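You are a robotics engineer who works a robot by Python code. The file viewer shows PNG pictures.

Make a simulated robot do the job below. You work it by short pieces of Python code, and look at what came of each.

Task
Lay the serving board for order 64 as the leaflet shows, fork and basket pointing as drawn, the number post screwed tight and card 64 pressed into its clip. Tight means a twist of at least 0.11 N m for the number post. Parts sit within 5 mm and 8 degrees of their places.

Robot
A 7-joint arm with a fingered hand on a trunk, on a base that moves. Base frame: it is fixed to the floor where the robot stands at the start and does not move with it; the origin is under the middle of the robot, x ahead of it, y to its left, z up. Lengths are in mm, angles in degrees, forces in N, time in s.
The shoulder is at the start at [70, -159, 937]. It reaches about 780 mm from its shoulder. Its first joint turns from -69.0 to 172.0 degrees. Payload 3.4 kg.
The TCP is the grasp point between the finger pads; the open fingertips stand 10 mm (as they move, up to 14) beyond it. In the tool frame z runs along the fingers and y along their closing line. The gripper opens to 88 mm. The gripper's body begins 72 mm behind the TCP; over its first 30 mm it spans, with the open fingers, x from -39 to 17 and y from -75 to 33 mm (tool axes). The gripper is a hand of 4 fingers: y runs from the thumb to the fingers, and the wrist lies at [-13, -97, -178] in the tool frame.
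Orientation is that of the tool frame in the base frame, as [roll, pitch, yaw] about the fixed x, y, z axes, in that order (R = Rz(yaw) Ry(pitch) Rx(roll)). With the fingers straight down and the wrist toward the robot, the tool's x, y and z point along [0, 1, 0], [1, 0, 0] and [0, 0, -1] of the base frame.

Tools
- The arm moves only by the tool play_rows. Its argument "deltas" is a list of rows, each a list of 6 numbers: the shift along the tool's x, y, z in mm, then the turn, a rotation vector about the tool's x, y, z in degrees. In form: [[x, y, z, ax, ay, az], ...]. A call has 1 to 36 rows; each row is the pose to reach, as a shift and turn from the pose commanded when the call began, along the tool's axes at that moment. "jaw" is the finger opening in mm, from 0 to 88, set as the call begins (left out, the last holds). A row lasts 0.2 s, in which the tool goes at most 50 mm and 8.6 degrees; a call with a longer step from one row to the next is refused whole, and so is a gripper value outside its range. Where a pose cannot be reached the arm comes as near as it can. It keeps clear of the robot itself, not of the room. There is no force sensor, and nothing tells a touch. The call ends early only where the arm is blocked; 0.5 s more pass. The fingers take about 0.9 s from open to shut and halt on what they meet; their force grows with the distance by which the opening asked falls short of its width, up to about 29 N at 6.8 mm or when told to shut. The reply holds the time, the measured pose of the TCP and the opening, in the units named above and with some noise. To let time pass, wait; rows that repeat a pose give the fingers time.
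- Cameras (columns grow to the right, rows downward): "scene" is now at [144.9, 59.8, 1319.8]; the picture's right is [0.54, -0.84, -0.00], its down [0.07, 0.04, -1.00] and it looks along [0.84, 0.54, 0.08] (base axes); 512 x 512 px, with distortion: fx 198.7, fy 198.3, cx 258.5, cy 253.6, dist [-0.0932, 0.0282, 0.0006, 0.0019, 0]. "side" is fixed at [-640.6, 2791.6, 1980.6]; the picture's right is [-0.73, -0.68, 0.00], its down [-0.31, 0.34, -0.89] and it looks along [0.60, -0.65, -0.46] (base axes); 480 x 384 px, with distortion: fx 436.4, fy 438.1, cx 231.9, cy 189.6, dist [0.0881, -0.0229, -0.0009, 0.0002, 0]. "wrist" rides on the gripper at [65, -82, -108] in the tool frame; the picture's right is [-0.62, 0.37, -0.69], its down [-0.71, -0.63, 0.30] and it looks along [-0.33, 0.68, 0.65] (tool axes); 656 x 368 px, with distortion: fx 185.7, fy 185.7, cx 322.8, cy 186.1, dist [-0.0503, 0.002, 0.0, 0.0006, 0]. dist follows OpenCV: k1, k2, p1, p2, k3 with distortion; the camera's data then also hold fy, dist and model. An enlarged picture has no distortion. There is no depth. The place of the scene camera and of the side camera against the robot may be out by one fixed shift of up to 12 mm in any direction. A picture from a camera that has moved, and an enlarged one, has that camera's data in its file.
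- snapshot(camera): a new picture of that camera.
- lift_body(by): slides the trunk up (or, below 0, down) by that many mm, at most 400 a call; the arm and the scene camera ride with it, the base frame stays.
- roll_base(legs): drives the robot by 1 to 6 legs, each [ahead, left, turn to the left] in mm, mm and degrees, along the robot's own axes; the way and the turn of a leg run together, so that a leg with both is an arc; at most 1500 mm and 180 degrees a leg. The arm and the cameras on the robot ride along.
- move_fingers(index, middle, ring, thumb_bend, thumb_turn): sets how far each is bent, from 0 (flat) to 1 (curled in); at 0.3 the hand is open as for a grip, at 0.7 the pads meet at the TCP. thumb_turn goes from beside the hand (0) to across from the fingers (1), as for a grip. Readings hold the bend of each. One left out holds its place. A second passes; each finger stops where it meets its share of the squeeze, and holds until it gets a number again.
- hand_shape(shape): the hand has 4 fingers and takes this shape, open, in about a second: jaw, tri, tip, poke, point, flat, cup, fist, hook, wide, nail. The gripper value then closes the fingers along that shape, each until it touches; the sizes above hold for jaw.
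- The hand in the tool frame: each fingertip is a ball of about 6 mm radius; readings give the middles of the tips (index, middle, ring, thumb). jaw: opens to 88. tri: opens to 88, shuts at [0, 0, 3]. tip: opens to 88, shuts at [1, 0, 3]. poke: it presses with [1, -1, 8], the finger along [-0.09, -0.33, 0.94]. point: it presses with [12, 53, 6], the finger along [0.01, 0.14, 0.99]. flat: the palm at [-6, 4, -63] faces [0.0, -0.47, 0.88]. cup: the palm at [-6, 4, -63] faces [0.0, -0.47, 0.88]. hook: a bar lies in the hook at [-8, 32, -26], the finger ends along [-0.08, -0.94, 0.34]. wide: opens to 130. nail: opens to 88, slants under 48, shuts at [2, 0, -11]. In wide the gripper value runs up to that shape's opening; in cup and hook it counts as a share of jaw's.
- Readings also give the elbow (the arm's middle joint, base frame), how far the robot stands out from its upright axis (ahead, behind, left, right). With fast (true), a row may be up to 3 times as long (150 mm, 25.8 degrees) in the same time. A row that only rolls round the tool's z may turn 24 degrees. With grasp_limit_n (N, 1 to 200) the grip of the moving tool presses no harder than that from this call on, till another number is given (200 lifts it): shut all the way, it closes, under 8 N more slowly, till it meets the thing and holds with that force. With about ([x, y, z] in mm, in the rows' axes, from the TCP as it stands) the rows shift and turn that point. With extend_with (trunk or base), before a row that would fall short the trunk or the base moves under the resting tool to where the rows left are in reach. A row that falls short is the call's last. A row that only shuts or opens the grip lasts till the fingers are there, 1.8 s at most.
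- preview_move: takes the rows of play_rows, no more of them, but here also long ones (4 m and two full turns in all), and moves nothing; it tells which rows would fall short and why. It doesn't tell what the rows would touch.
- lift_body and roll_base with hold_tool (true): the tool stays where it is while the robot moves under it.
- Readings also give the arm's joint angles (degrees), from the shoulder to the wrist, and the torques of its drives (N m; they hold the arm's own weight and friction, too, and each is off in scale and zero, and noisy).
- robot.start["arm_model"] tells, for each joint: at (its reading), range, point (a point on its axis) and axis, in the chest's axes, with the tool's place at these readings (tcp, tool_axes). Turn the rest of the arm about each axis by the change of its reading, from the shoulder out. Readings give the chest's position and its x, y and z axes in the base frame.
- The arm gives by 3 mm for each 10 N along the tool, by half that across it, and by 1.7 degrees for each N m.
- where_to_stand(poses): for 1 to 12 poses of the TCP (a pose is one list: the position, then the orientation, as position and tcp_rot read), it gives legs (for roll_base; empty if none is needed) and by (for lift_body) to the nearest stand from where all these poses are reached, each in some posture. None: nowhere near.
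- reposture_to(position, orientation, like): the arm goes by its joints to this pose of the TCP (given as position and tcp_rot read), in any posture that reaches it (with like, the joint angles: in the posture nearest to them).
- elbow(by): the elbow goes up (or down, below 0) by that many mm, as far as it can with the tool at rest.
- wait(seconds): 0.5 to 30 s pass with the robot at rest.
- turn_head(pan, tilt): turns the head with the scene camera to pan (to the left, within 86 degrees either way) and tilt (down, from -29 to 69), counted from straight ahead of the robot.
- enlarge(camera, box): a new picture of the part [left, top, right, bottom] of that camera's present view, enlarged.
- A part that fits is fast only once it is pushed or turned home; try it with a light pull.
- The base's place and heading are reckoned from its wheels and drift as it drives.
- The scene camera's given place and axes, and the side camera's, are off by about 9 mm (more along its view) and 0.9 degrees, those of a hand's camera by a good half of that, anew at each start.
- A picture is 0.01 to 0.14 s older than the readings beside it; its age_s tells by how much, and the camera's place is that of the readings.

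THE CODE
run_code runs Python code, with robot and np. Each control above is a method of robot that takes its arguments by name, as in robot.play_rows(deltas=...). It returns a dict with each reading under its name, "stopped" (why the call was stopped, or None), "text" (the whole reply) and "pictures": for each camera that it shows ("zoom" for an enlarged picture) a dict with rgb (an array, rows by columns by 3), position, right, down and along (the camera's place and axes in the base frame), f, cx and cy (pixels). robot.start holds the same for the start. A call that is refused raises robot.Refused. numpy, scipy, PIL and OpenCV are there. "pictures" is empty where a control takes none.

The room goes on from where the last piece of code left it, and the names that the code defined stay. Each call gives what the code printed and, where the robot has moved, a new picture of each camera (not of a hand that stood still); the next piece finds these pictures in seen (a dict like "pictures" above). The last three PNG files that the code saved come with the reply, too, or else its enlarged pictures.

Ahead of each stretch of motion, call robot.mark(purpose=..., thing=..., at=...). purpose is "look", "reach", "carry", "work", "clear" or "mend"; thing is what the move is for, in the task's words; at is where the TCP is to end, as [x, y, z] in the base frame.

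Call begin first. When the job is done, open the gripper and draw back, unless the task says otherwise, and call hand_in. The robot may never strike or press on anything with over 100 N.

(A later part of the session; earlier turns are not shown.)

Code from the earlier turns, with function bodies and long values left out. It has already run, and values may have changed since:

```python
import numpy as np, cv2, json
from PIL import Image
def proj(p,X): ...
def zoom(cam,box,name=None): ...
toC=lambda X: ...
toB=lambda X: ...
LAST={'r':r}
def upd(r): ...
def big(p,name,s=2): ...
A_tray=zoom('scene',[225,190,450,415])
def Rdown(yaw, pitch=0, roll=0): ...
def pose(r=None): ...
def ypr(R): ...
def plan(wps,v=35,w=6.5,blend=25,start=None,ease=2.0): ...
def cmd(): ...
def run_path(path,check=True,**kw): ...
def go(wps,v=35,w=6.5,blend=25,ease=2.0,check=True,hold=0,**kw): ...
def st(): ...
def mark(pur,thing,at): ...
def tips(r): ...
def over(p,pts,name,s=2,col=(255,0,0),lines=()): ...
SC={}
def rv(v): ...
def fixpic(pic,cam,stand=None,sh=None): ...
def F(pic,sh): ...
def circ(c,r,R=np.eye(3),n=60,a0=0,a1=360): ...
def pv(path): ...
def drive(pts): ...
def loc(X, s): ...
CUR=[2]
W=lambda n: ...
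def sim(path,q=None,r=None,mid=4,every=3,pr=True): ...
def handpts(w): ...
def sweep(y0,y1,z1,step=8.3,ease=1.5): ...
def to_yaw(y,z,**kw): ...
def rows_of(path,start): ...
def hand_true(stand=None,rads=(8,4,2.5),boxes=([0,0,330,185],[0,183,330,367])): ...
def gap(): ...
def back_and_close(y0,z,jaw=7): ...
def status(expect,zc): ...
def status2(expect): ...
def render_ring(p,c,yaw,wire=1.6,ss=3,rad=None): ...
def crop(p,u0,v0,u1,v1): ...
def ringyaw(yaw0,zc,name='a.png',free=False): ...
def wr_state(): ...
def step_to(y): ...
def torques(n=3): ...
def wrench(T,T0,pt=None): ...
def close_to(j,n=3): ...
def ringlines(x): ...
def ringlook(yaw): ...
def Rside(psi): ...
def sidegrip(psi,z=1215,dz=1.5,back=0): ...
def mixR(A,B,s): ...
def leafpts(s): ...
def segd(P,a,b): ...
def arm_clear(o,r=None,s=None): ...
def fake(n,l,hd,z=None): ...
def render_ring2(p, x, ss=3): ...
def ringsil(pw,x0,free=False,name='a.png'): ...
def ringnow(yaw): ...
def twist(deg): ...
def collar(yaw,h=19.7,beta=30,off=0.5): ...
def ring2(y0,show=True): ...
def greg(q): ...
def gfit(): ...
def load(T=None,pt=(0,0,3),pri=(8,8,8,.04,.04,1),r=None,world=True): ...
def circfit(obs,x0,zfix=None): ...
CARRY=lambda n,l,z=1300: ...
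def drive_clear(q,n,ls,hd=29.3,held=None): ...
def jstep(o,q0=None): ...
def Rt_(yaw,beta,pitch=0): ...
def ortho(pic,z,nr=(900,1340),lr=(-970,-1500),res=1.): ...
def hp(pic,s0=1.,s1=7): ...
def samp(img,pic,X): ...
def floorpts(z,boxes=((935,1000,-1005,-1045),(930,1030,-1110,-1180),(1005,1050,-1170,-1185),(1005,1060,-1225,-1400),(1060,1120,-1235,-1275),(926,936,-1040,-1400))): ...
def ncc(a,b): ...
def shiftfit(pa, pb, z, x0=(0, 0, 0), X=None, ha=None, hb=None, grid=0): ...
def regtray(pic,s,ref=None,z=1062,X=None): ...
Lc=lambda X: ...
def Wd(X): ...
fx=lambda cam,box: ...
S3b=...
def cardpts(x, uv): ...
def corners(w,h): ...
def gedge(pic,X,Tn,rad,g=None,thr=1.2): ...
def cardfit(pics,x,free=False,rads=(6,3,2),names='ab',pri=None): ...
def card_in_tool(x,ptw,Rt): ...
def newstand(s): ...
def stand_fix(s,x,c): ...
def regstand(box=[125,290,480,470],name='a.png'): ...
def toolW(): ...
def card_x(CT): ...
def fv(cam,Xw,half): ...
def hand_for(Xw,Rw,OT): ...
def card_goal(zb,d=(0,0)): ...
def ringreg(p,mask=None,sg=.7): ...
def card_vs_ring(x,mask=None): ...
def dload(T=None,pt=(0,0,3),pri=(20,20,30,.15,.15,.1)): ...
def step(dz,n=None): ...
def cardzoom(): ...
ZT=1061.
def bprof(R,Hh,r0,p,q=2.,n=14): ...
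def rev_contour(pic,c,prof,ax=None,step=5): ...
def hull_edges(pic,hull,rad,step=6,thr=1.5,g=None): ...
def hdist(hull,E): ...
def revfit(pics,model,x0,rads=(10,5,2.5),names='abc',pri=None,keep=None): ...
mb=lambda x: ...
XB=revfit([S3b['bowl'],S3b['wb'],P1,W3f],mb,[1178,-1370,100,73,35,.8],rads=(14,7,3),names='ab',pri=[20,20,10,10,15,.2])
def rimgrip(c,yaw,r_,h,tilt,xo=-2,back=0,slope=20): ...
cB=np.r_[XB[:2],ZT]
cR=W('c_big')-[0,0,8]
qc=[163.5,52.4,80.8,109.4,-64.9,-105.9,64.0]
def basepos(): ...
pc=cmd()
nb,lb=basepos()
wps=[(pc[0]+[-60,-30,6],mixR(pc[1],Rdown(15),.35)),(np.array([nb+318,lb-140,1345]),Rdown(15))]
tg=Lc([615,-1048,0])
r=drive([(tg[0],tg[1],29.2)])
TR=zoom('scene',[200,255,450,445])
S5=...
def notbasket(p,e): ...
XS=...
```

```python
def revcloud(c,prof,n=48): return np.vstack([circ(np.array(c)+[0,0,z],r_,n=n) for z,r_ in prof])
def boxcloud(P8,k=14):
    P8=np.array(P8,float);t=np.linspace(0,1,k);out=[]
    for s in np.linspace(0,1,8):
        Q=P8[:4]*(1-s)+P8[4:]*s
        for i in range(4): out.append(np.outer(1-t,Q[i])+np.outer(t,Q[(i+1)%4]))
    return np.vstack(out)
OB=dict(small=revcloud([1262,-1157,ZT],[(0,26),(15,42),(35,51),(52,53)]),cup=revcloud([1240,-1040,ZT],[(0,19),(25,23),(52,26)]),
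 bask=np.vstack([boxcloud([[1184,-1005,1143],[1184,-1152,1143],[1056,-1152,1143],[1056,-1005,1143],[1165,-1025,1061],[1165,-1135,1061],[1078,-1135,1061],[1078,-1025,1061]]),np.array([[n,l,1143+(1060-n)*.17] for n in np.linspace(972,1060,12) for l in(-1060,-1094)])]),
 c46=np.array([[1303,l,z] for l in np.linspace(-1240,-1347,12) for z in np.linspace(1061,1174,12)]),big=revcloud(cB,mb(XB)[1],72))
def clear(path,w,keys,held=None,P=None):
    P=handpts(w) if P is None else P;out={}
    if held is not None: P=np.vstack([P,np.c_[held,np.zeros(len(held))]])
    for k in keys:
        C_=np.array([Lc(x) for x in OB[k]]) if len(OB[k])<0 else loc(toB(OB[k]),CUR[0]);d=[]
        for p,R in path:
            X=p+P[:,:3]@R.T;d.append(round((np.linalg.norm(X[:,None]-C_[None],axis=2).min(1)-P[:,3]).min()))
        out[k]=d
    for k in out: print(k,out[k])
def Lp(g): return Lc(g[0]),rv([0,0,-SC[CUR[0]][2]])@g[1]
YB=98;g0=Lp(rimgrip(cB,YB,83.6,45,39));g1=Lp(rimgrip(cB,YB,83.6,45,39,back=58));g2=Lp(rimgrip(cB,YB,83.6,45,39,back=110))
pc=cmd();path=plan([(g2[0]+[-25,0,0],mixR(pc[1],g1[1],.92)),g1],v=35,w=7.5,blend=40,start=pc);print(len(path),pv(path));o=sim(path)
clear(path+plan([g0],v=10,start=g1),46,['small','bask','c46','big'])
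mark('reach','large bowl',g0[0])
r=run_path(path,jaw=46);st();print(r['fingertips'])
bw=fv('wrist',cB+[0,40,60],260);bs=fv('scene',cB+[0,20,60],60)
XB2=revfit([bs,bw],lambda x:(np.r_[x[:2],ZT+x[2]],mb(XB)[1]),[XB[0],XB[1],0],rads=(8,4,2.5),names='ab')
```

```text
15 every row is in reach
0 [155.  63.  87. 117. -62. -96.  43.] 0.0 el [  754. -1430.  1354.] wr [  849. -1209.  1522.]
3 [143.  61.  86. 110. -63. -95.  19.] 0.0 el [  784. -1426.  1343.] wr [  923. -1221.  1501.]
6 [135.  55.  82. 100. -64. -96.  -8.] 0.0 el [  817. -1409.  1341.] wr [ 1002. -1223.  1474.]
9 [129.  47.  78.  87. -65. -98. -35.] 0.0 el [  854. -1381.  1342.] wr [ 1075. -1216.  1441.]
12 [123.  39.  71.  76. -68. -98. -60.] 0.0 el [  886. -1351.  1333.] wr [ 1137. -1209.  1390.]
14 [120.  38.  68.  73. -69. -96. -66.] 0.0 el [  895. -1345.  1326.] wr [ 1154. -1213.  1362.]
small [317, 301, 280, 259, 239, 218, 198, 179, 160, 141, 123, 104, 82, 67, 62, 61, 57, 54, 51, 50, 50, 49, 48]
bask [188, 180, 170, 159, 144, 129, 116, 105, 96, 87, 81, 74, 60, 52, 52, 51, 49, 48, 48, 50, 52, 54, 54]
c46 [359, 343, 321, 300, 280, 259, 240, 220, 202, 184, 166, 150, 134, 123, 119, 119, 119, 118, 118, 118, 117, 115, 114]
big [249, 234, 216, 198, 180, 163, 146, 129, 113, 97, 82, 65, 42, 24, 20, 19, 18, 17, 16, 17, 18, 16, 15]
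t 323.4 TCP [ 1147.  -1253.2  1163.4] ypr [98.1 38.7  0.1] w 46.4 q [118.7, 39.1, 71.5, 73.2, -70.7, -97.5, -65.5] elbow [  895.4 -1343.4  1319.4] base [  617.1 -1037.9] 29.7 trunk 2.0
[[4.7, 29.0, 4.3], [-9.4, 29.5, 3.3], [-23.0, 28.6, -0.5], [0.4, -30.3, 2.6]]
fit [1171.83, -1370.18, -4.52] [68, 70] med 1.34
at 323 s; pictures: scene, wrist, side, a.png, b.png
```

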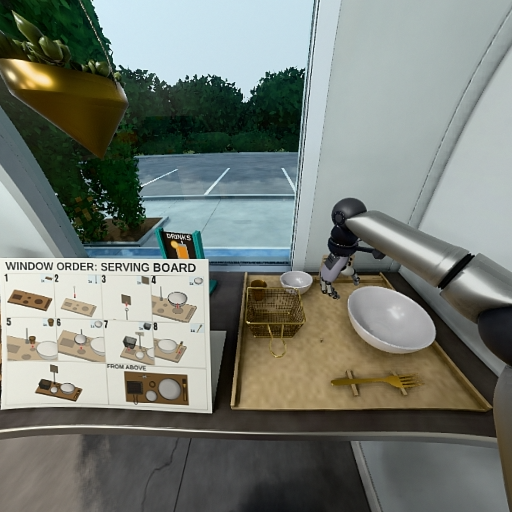

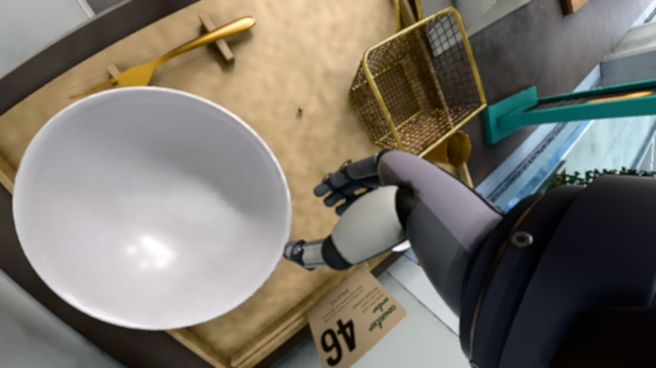

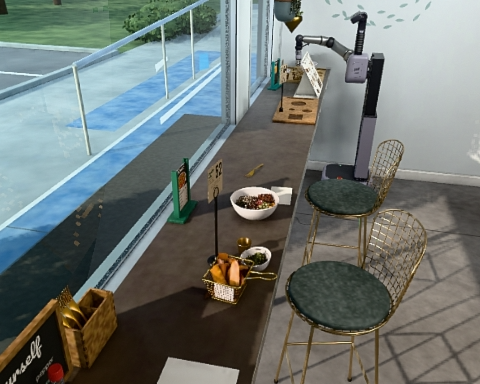

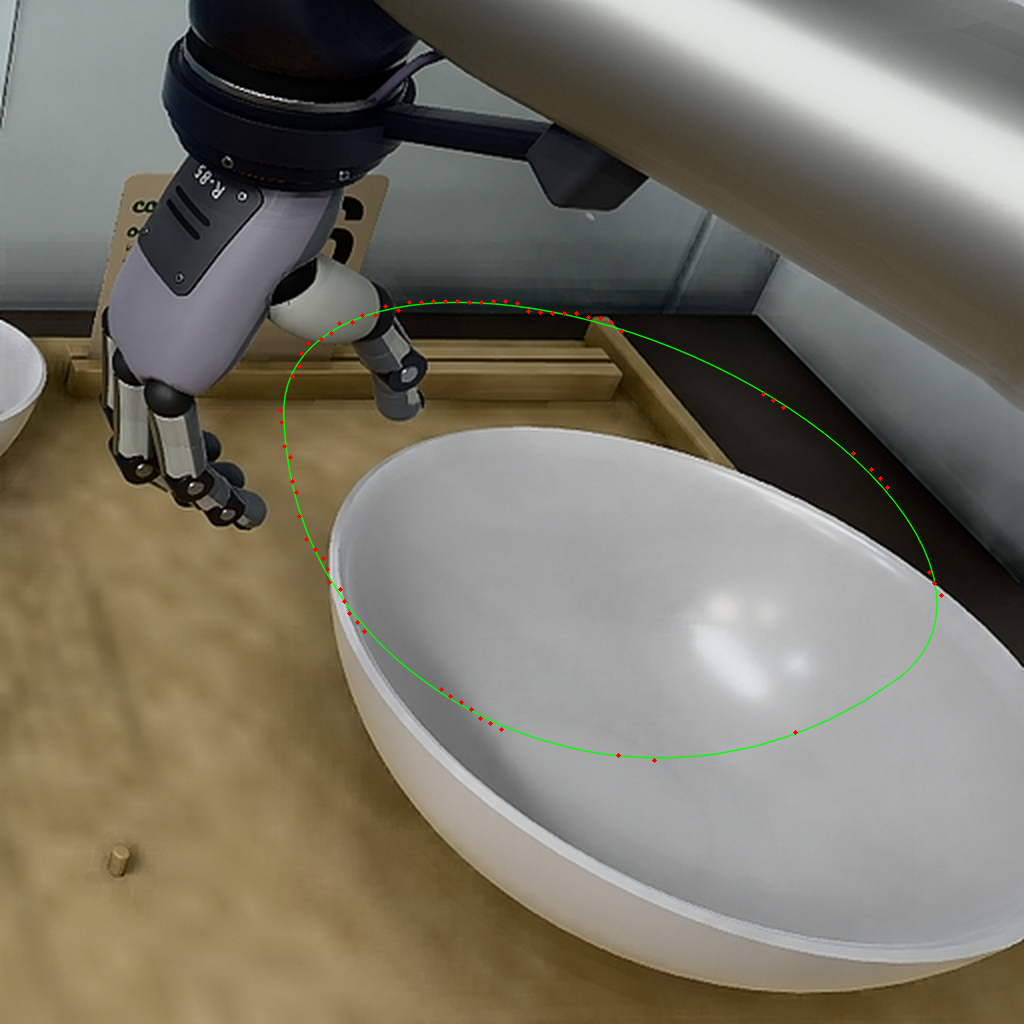

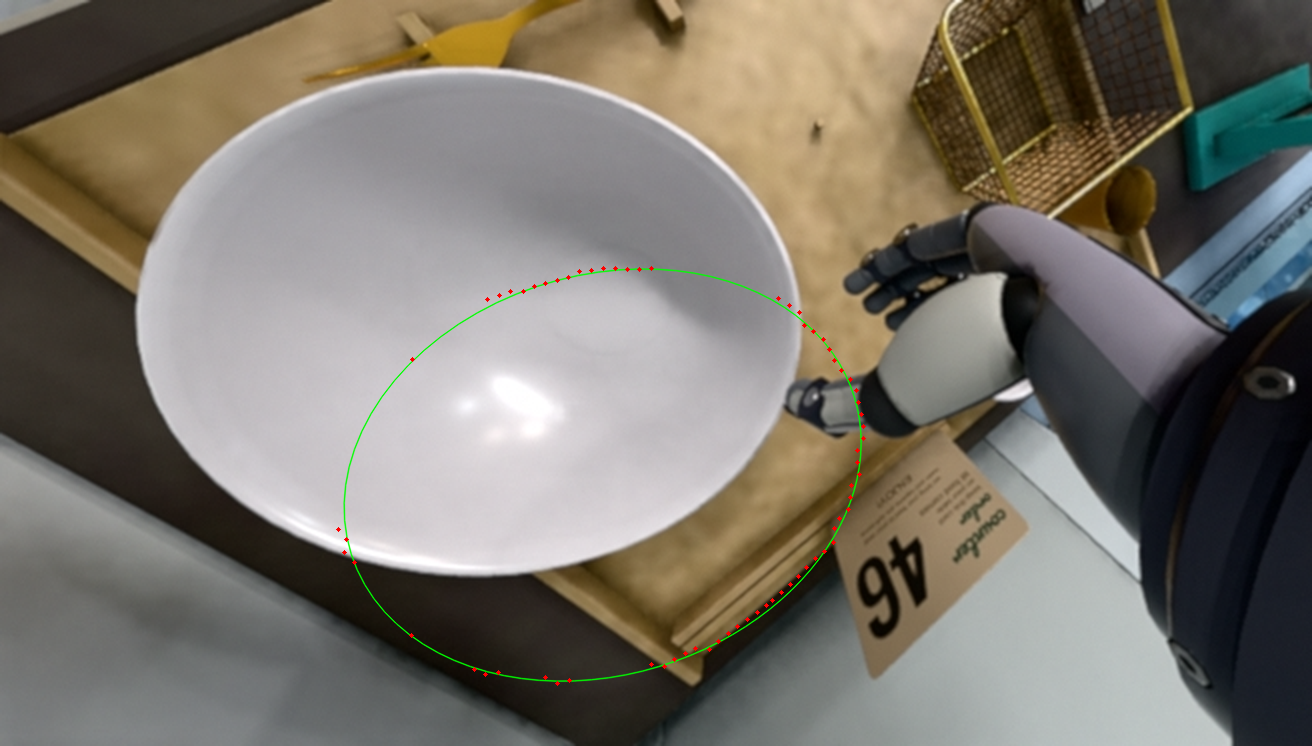

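```python
print(r['text'])
hh=lambda p,x:[toB(circ(np.r_[x[:2],ZT+78.4],97.8))]
over(S5['bowl'],[],'a.png',lines=hh(0,XB))
p_a=fv('scene',[1090,-1360,1110],65);XB2=revfit([p_a,bw],lambda x:(np.r_[x[:2],ZT+x[2]],mb(XB)[1]),[1085,-1365,0],rads=(40,25,12,6,2.5),names='bc')
print([np.round(Wd(p),0).tolist() for p,R in path])
```

```text
time: 323.4
position: [1610.8, -540.0, 1163.4]
tcp_rot: [-141.3, -0.1, -143.0]
width: 46.4
shape: jaw
bend: [0.49, 0.49, 0.49, 0.49, 1.0]
fingertips: [[4.7, 29.0, 4.3], [-9.4, 29.5, 3.3], [-23.0, 28.6, -0.5], [0.4, -30.3, 2.6]]
joint angles: [118.7, 39.1, 71.5, 73.2, -70.7, -97.5, -65.5]
joint torques: [11.59, -2.17, 7.8, -1.32, 0.05, -0.09, 0.07]
elbow: [1434.4, -740.9, 1319.4]
joints allow a turn about the tool's z of: [260.0, -90.0]
trunk travel left (down, up): [-838.0, 2.0]
robot x, y, heading: [1042.9, -608.6, 29.7]
stands out: [589.0, 243.0, 244.0, 388.0]
chest position: [1040.2, -612.4, 1214.3]
chest axes: [[0.8675, 0.4975, -0.0008], [-0.4975, 0.8675, 0.0013], [0.0013, -0.0007, 1.0]]
head pan, tilt: [0.0, 31.9]
fit [1096.27, -1357.32, -2.27] [158, 155] med 0.37
[[944.0, -1181.0, 1343.0], [957.0, -1185.0, 1334.0], [974.0, -1191.0, 1322.0], [990.0, -1197.0, 1310.0], [1007.0, -1202.0, 1298.0], [1024.0, -1208.0, 1286.0], [1040.0, -1213.0, 1274.0], [1057.0, -1219.0, 1262.0], [1074.0, -1225.0, 1250.0], [1091.0, -1230.0, 1238.0], [1107.0, -1236.0, 1226.0], [1124.0, -1242.0, 1212.0], [1140.0, -1251.0, 1190.0], [1152.0, -1258.0, 1169.0], [1156.0, -1261.0, 1162.0]]
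at 323 s; pictures: a.png, b.png, c.png
```

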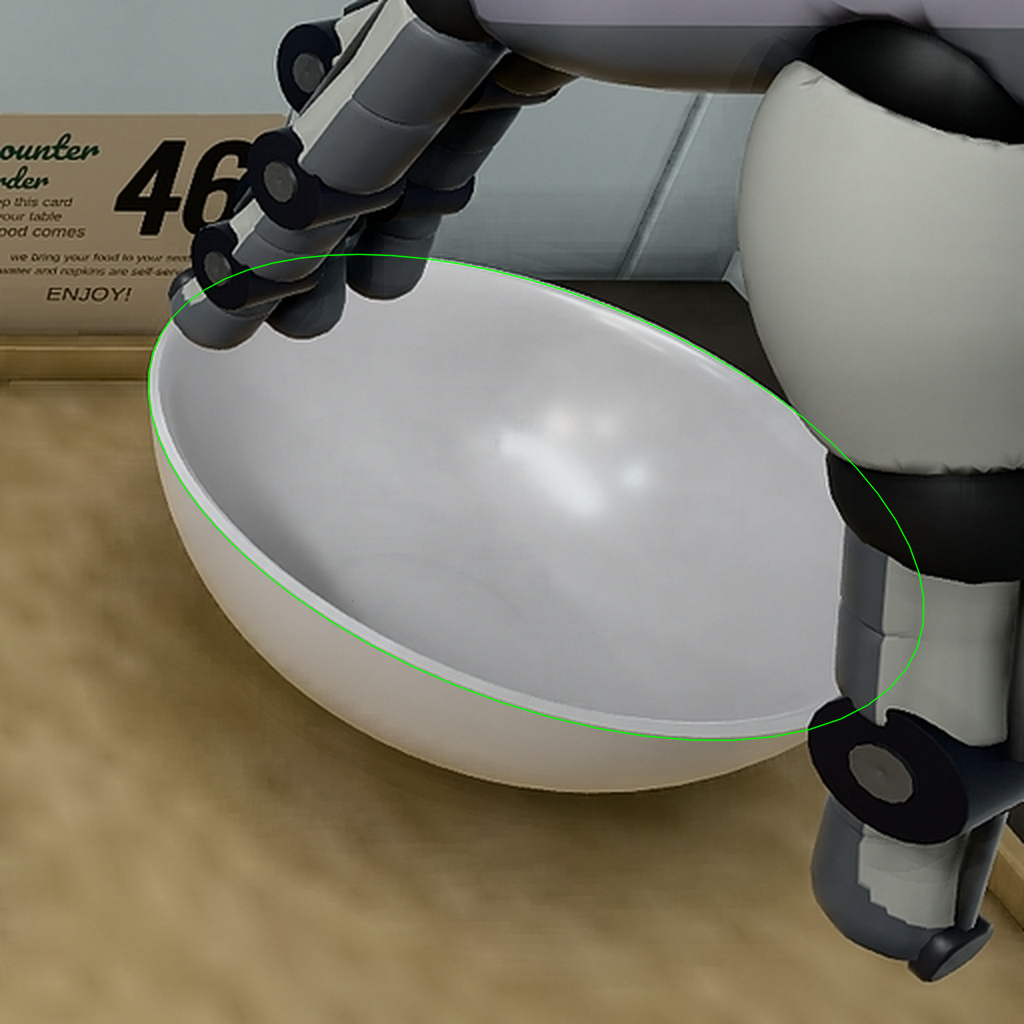

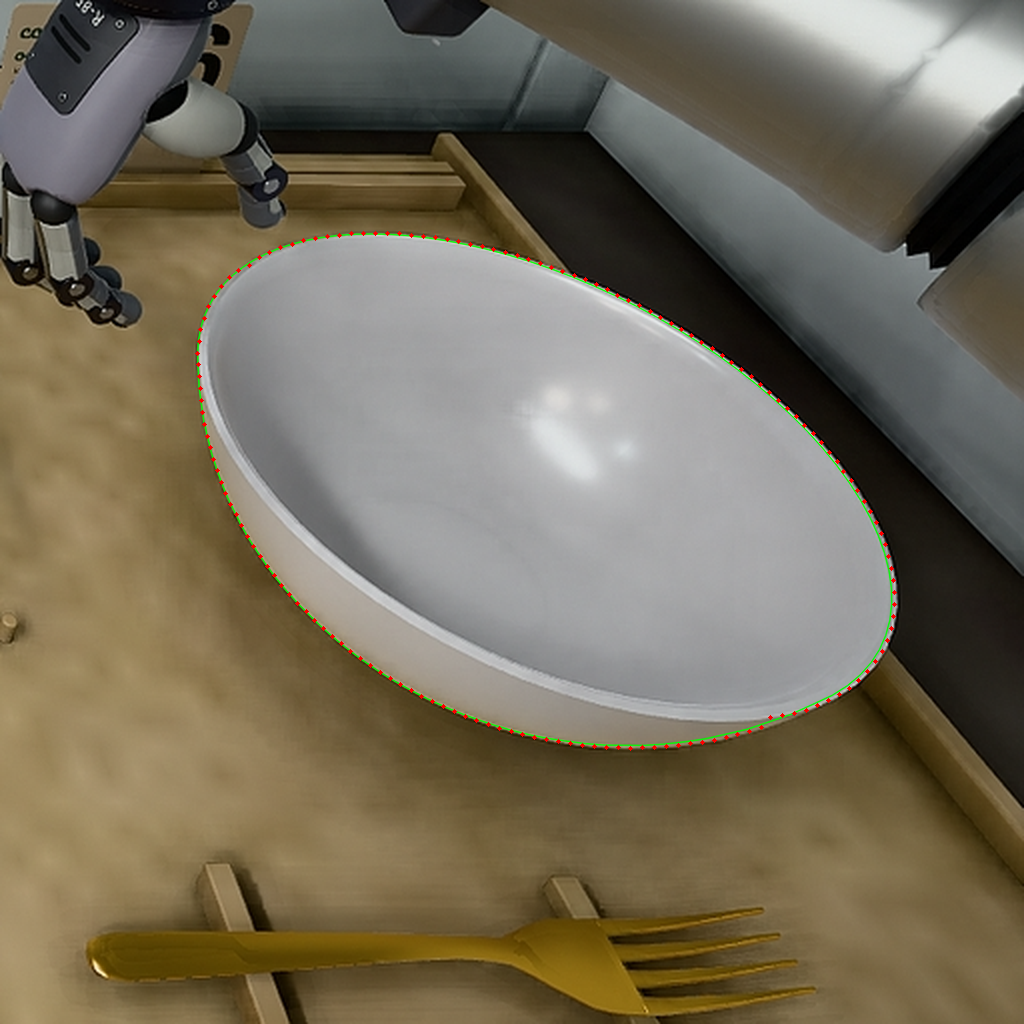

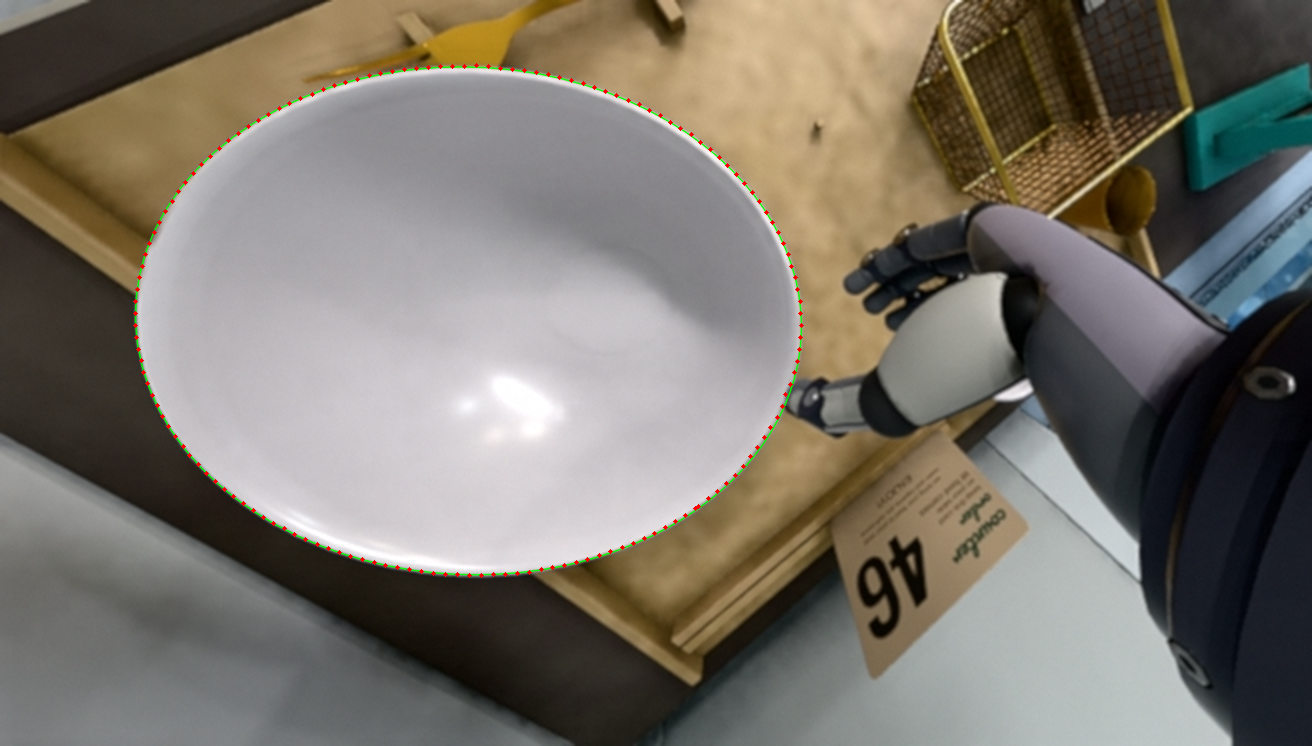

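```python
TR2=zoom('scene',[200,255,450,445]);Image.fromarray(np.hstack([TR['rgb'],TR2['rgb']])).resize((1600,800),Image.LANCZOS).save('a.png')
XB3=revfit([fv('scene',[1096,-1357,1110],65),fv('wrist',cB+[0,40,60],260)],lambda x:(np.r_[x[:2],ZT],bprof(x[2],x[3],XB[4],XB[5])),[1096.3,-1357.3,98,76.5],rads=(4,2.5),names='')
cB=np.r_[XB3[:2],ZT];BPROF=bprof(XB3[2],XB3[3],XB[4],XB[5]);OB['big']=revcloud(cB,BPROF,72)
hB=XB3[3]-33;rB=np.interp(hB,*np.array(BPROF).T)-2;print(hB,rB)
g0=Lp(rimgrip(cB,YB,rB,hB,39));g1=Lp(rimgrip(cB,YB,rB,hB,39,back=52))
pc=cmd();err=pose()[0]-pc[0];print('err',err)
path=plan([(g1[0]-err,g1[1]),(g0[0]-err,g0[1])],v=18,blend=16,start=pc);print(len(path),pv(path));clear([(p+err,R) for p,R in path],46,['small','bask','big'])
```

```text
fit [1096.44, -1358.02, 98.81, 74.74] [159, 155] med 0.41
41.73617991815537 84.09258799121666
err [ 0.2 -2.7  1. ]
10 every row is in reach
small [65, 73, 83, 95, 107, 115, 114, 114, 113, 113]
bask [54, 52, 49, 47, 44, 41, 40, 44, 46, 47]
big [18, 15, 13, 13, 14, 16, 16, 17, 18, 16]
at 323 s; pictures: scene, wrist, side, a.png
```

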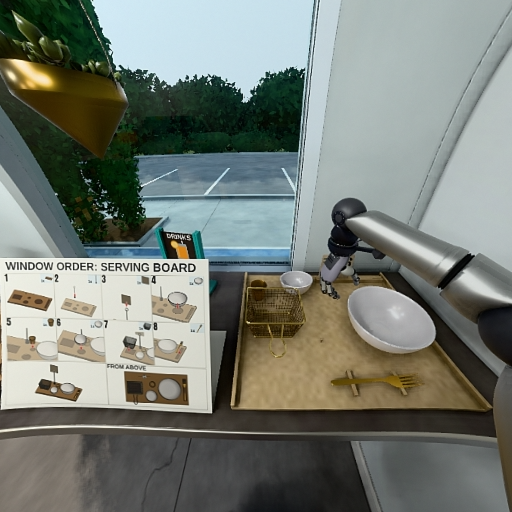

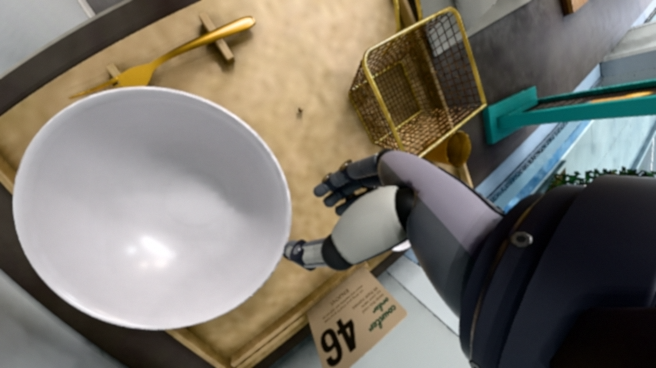

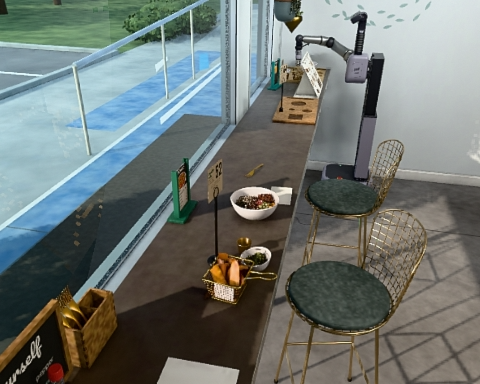

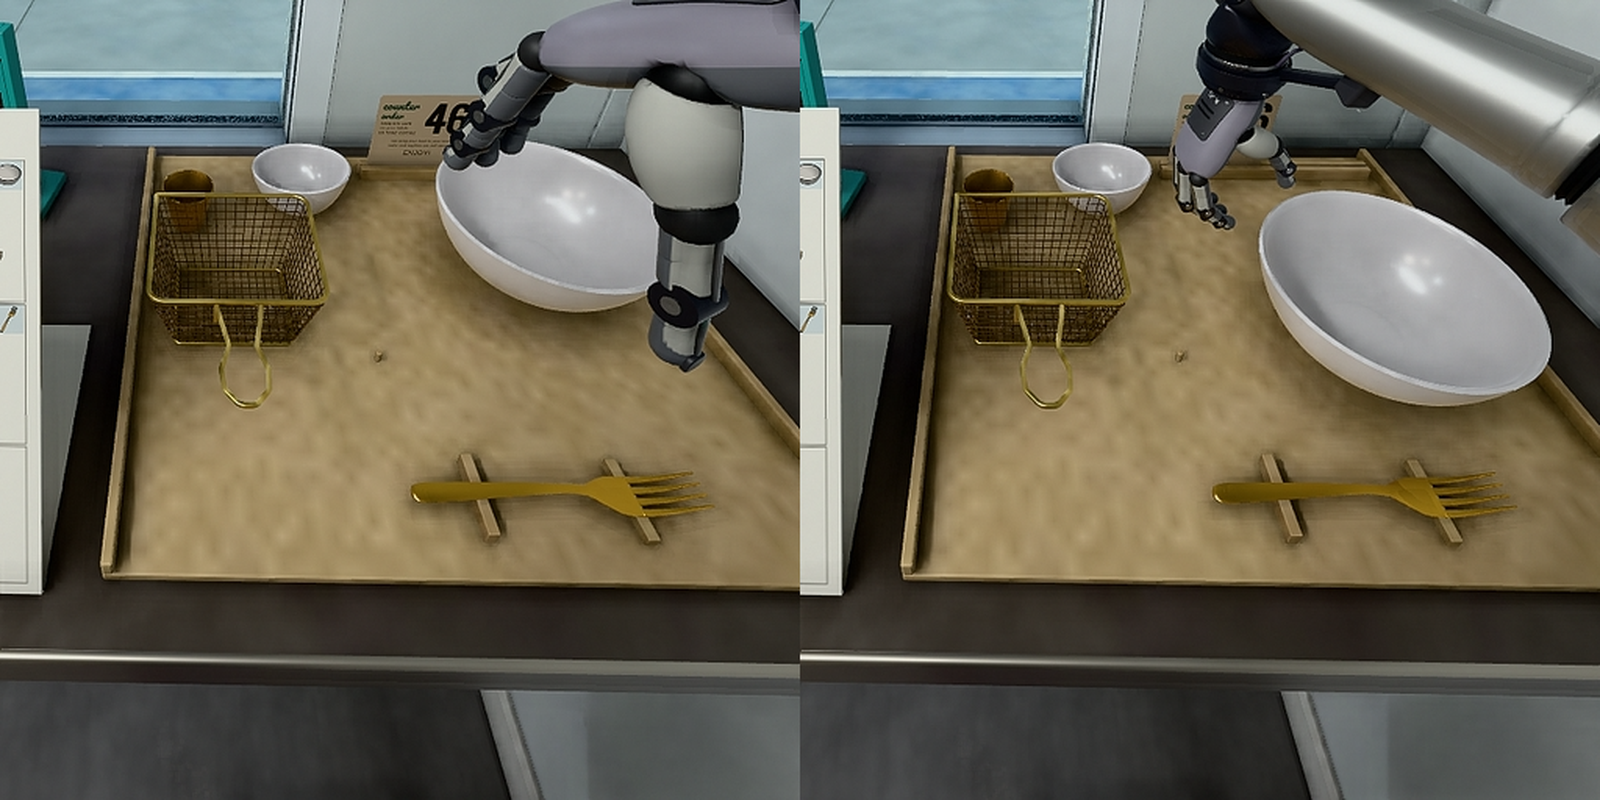

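```python
import inspect
st()
pb=fv('scene',np.array(cB)+[0,0,40],150)
pw=fixpic(robot.snapshot(camera='wrist')['pictures']['wrist'],'wrist',CUR[0])
def drawrev(p,c,prof,name,s=2):
    im=np.array(Image.fromarray(p['rgb']).resize((p['rgb'].shape[1]*s,p['rgb'].shape[0]*s),Image.LANCZOS));h=rev_contour(p,np.array(c,float),prof)
    cv2.polylines(im,[np.round(((h+.5)*s-.5)*16).astype(np.int32)],True,(0,255,0),1,cv2.LINE_AA,4)
    Image.fromarray(im).save(name)
drawrev(pb,cB,BPROF,'a.png');drawrev(pw,cB,BPROF,'b.png')
print(np.round(BPROF,1).tolist());print([ (p.round(1).tolist(),np.round(ypr(R),1).tolist()) for p,R in path])
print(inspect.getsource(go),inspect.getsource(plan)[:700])
```

```text
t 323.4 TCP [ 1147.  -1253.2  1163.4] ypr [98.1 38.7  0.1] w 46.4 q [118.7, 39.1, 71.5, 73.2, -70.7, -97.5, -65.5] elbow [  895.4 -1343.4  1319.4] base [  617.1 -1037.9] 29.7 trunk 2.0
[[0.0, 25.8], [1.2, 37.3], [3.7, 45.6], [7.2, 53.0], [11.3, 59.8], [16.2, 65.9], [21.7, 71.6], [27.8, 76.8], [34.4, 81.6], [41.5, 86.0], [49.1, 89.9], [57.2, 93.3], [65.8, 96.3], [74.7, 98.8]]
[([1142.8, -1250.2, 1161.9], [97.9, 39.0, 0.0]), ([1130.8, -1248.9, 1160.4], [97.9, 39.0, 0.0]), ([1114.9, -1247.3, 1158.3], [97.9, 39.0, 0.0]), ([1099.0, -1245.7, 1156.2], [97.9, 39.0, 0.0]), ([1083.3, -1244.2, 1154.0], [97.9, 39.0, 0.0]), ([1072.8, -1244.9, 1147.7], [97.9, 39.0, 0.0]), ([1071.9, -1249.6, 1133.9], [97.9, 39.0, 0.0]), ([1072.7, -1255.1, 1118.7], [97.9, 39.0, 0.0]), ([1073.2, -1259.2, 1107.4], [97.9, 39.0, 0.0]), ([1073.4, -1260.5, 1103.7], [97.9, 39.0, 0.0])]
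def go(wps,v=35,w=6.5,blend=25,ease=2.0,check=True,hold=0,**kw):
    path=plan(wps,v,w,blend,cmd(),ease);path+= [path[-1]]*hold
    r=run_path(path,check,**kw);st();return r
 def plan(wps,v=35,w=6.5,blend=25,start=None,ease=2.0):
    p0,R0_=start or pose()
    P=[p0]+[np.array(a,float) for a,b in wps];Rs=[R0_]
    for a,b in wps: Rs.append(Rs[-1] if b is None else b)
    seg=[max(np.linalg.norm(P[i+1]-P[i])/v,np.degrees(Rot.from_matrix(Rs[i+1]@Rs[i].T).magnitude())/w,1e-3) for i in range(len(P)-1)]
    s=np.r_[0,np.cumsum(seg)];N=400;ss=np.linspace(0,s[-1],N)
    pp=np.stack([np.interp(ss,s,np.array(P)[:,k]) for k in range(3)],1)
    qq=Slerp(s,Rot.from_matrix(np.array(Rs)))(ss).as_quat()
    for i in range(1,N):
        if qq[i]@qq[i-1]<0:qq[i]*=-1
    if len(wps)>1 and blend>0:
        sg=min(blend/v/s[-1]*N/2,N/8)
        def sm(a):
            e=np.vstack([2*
at 323 s; pictures: a.png, b.png
```

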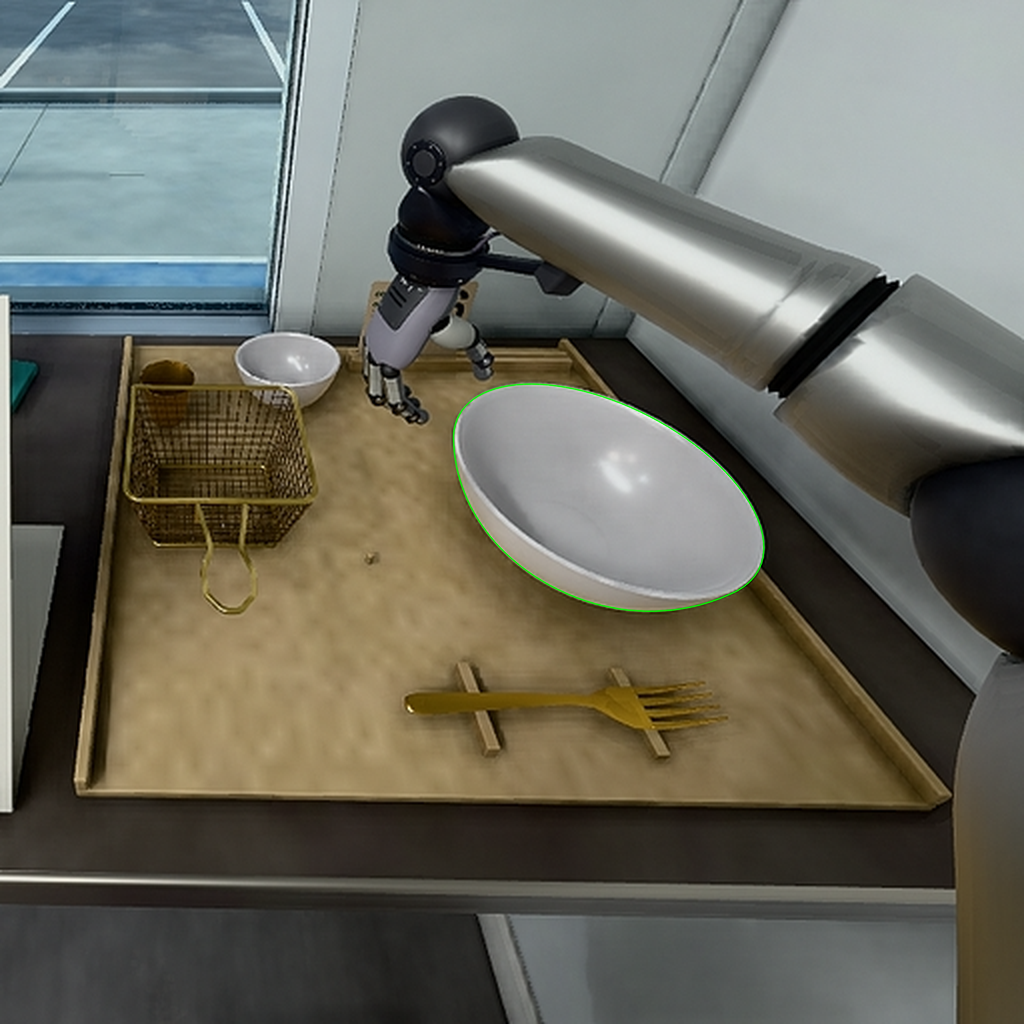

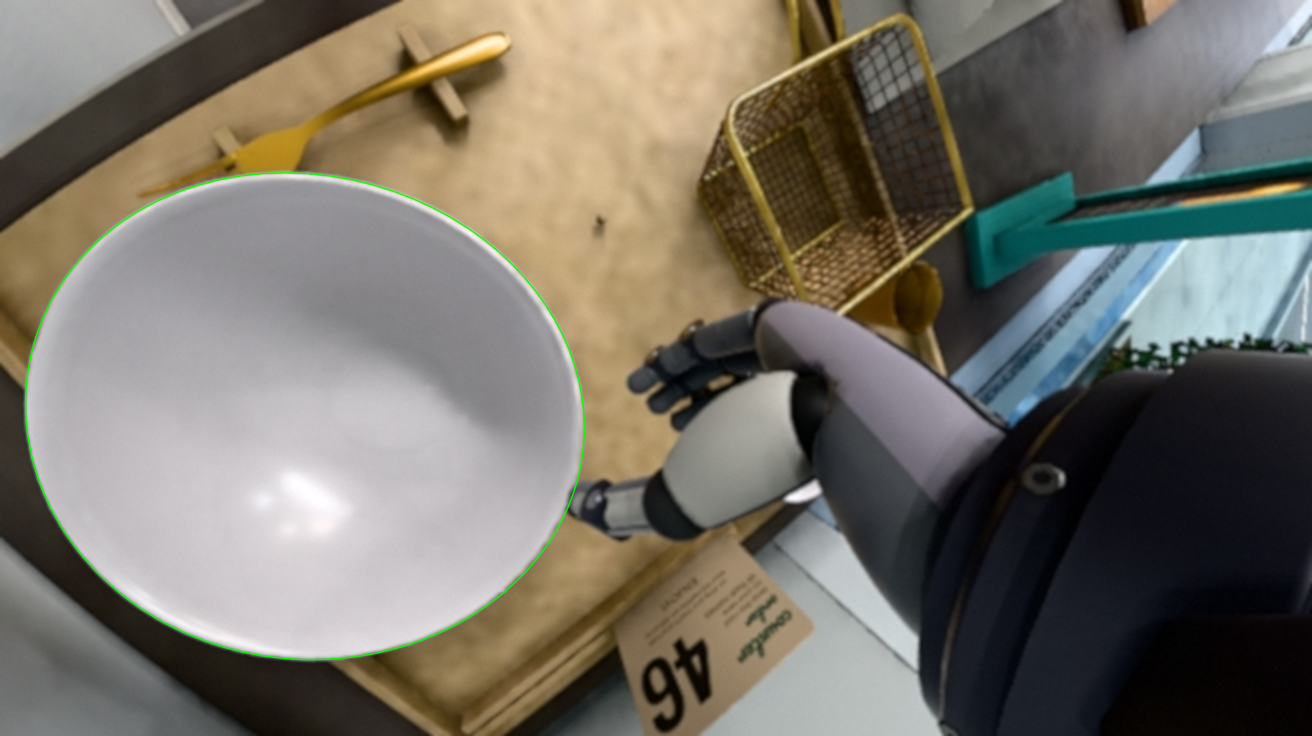

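```python
mark('reach','large bowl',g0[0])
r=run_path(path);st()
pb=fv('scene',np.array(cB)+[0,40,40],110)
pw=fixpic(robot.snapshot(camera='wrist')['pictures']['wrist'],'wrist',CUR[0])
drawrev(pb,cB,BPROF,'a.png');drawrev(pw,cB,BPROF,'b.png');print(g0[0],pose()[0]-g0[0])
```

```text
t 325.9 TCP [ 1073.5 -1262.7  1103.3] ypr [98.  38.7  0.1] w 46.4 q [119.9, 54.8, 67.9, 101.4, -74.5, -90.8, -53.8] elbow [  851.3 -1403.4  1300.4] base [  617.1 -1037.9] 29.7 trunk 2.0
[ 1073.6 -1263.2  1104.7] [-0.1  0.5 -1.4]
at 326 s; pictures: scene, wrist, side, a.png, b.png
```

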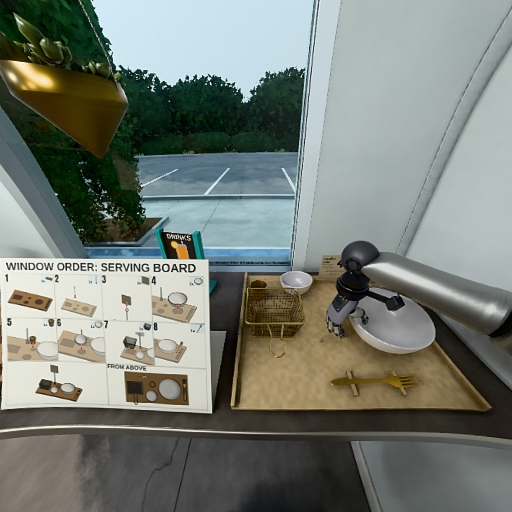

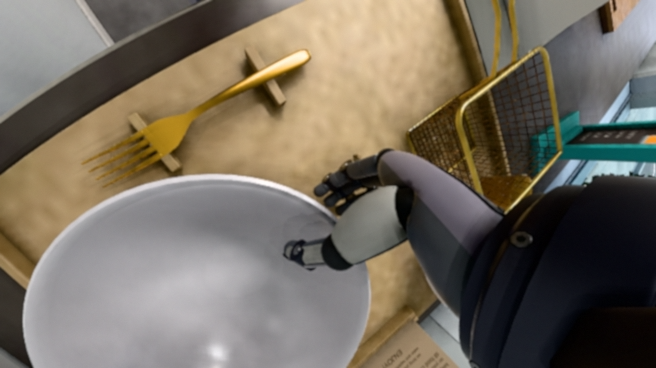

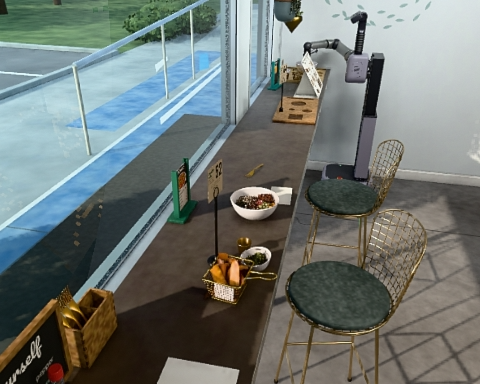

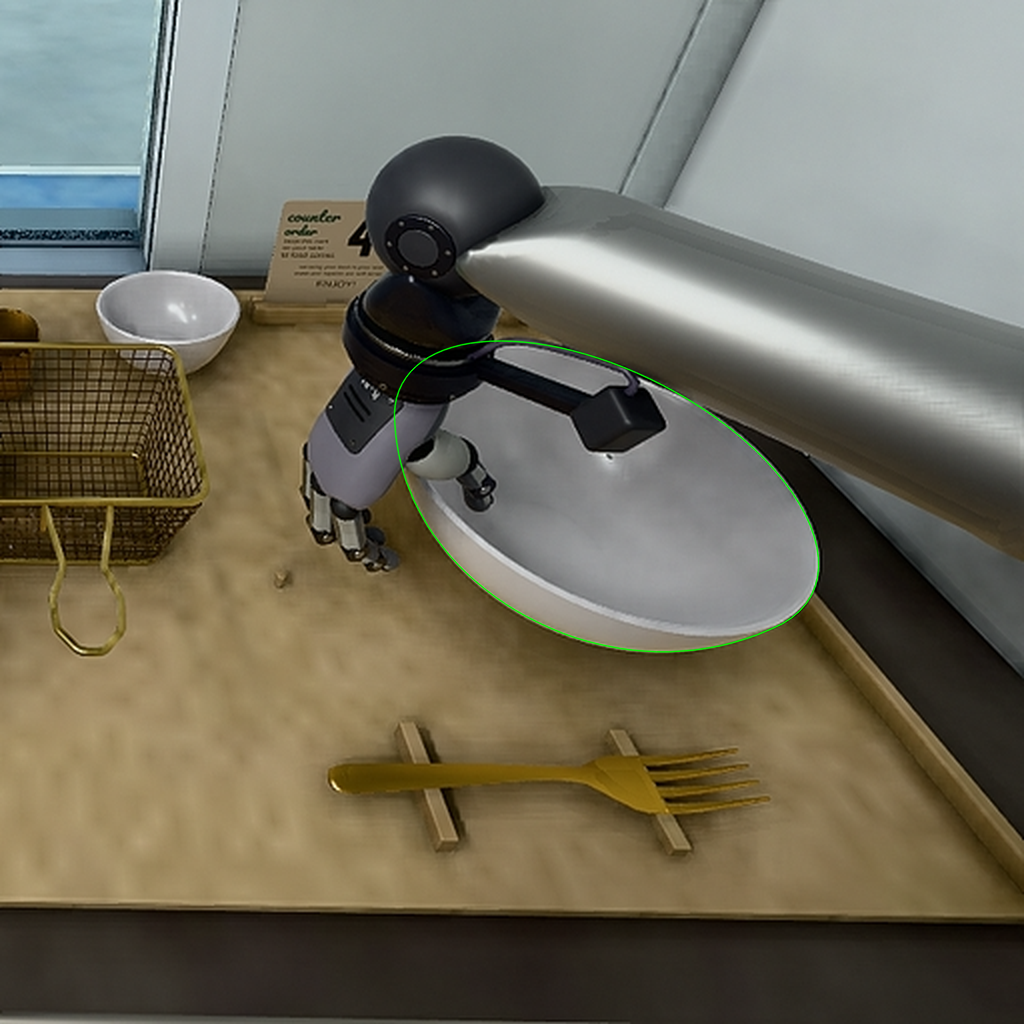

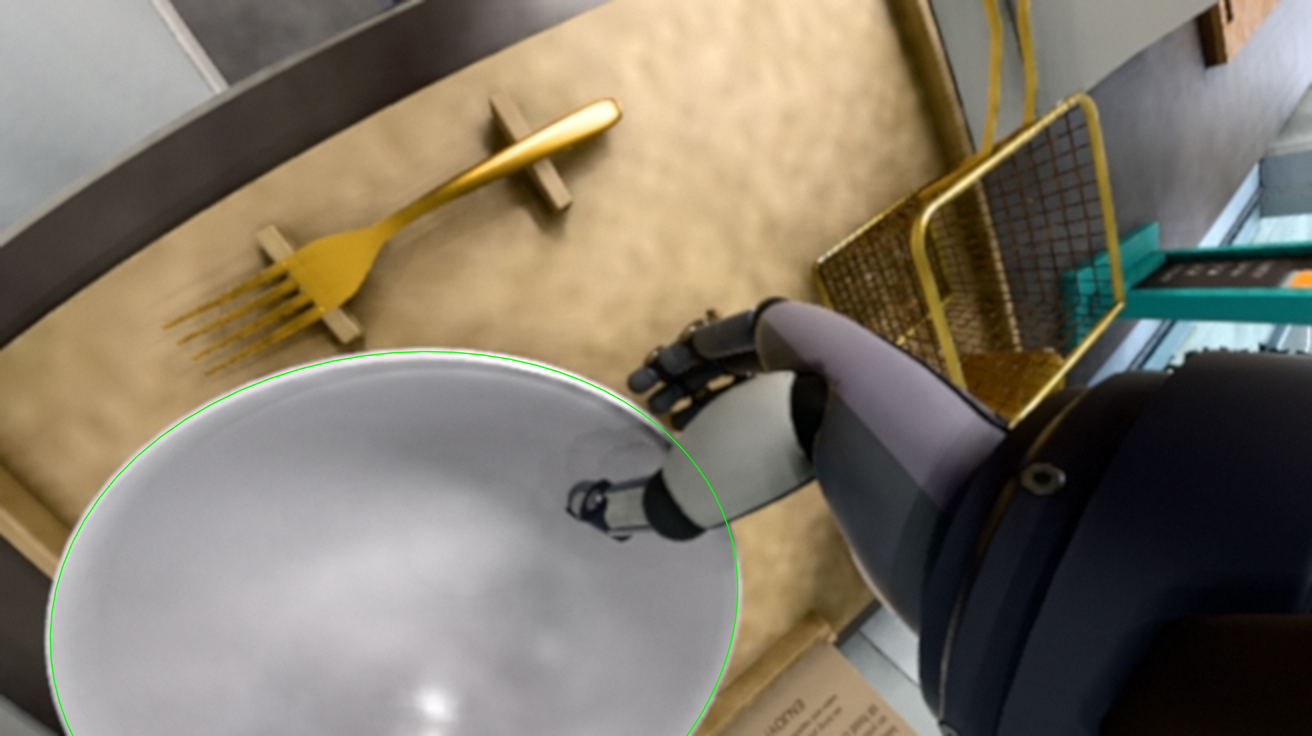

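```python
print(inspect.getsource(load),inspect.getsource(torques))
q00=np.array(LAST['r']['joint angles']);TQ0=torques(6)
r=upd(robot.play_rows(deltas=[[0]*6],jaw=0,grasp_limit_n=200));st();print(r['text'][:900])
pb=fv('scene',np.array(cB)+[0,40,40],110)
pw=fixpic(robot.snapshot(camera='wrist')['pictures']['wrist'],'wrist',CUR[0])
drawrev(pb,cB,BPROF,'a.png');drawrev(pw,cB,BPROF,'b.png')
```

```text
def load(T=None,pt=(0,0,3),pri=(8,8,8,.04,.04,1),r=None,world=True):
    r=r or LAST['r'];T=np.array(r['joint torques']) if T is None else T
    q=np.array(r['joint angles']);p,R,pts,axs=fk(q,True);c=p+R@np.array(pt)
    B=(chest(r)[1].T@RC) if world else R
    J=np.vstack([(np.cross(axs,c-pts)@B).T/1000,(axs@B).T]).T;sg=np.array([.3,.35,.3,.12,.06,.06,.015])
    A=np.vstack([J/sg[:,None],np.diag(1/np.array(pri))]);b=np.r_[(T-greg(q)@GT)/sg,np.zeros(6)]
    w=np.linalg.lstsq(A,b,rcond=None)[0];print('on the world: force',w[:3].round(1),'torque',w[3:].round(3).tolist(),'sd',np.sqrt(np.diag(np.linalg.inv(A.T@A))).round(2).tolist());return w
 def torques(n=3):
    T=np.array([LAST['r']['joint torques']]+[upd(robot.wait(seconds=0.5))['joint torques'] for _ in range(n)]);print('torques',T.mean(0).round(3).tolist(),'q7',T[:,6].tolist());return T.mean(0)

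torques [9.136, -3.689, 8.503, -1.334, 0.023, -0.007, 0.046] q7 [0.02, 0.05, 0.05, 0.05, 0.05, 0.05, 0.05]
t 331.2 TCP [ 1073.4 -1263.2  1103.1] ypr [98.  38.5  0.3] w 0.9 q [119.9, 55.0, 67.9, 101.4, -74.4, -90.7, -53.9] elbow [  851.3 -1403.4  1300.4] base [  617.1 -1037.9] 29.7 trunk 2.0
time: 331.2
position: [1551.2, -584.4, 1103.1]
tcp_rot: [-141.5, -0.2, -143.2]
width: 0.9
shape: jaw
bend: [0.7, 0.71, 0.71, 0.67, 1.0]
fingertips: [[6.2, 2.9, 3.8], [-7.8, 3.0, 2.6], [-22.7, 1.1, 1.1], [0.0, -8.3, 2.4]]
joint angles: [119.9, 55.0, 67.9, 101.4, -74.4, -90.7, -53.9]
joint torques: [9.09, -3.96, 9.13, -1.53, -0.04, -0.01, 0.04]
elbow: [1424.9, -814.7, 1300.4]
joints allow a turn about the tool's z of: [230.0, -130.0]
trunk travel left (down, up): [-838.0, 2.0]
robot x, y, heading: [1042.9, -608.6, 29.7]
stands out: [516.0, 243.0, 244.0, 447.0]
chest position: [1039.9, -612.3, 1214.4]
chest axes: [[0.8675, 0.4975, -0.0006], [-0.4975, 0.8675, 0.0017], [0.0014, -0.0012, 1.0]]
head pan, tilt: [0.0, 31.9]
at 331 s; pictures: scene, wrist, side, a.png, b.png
```

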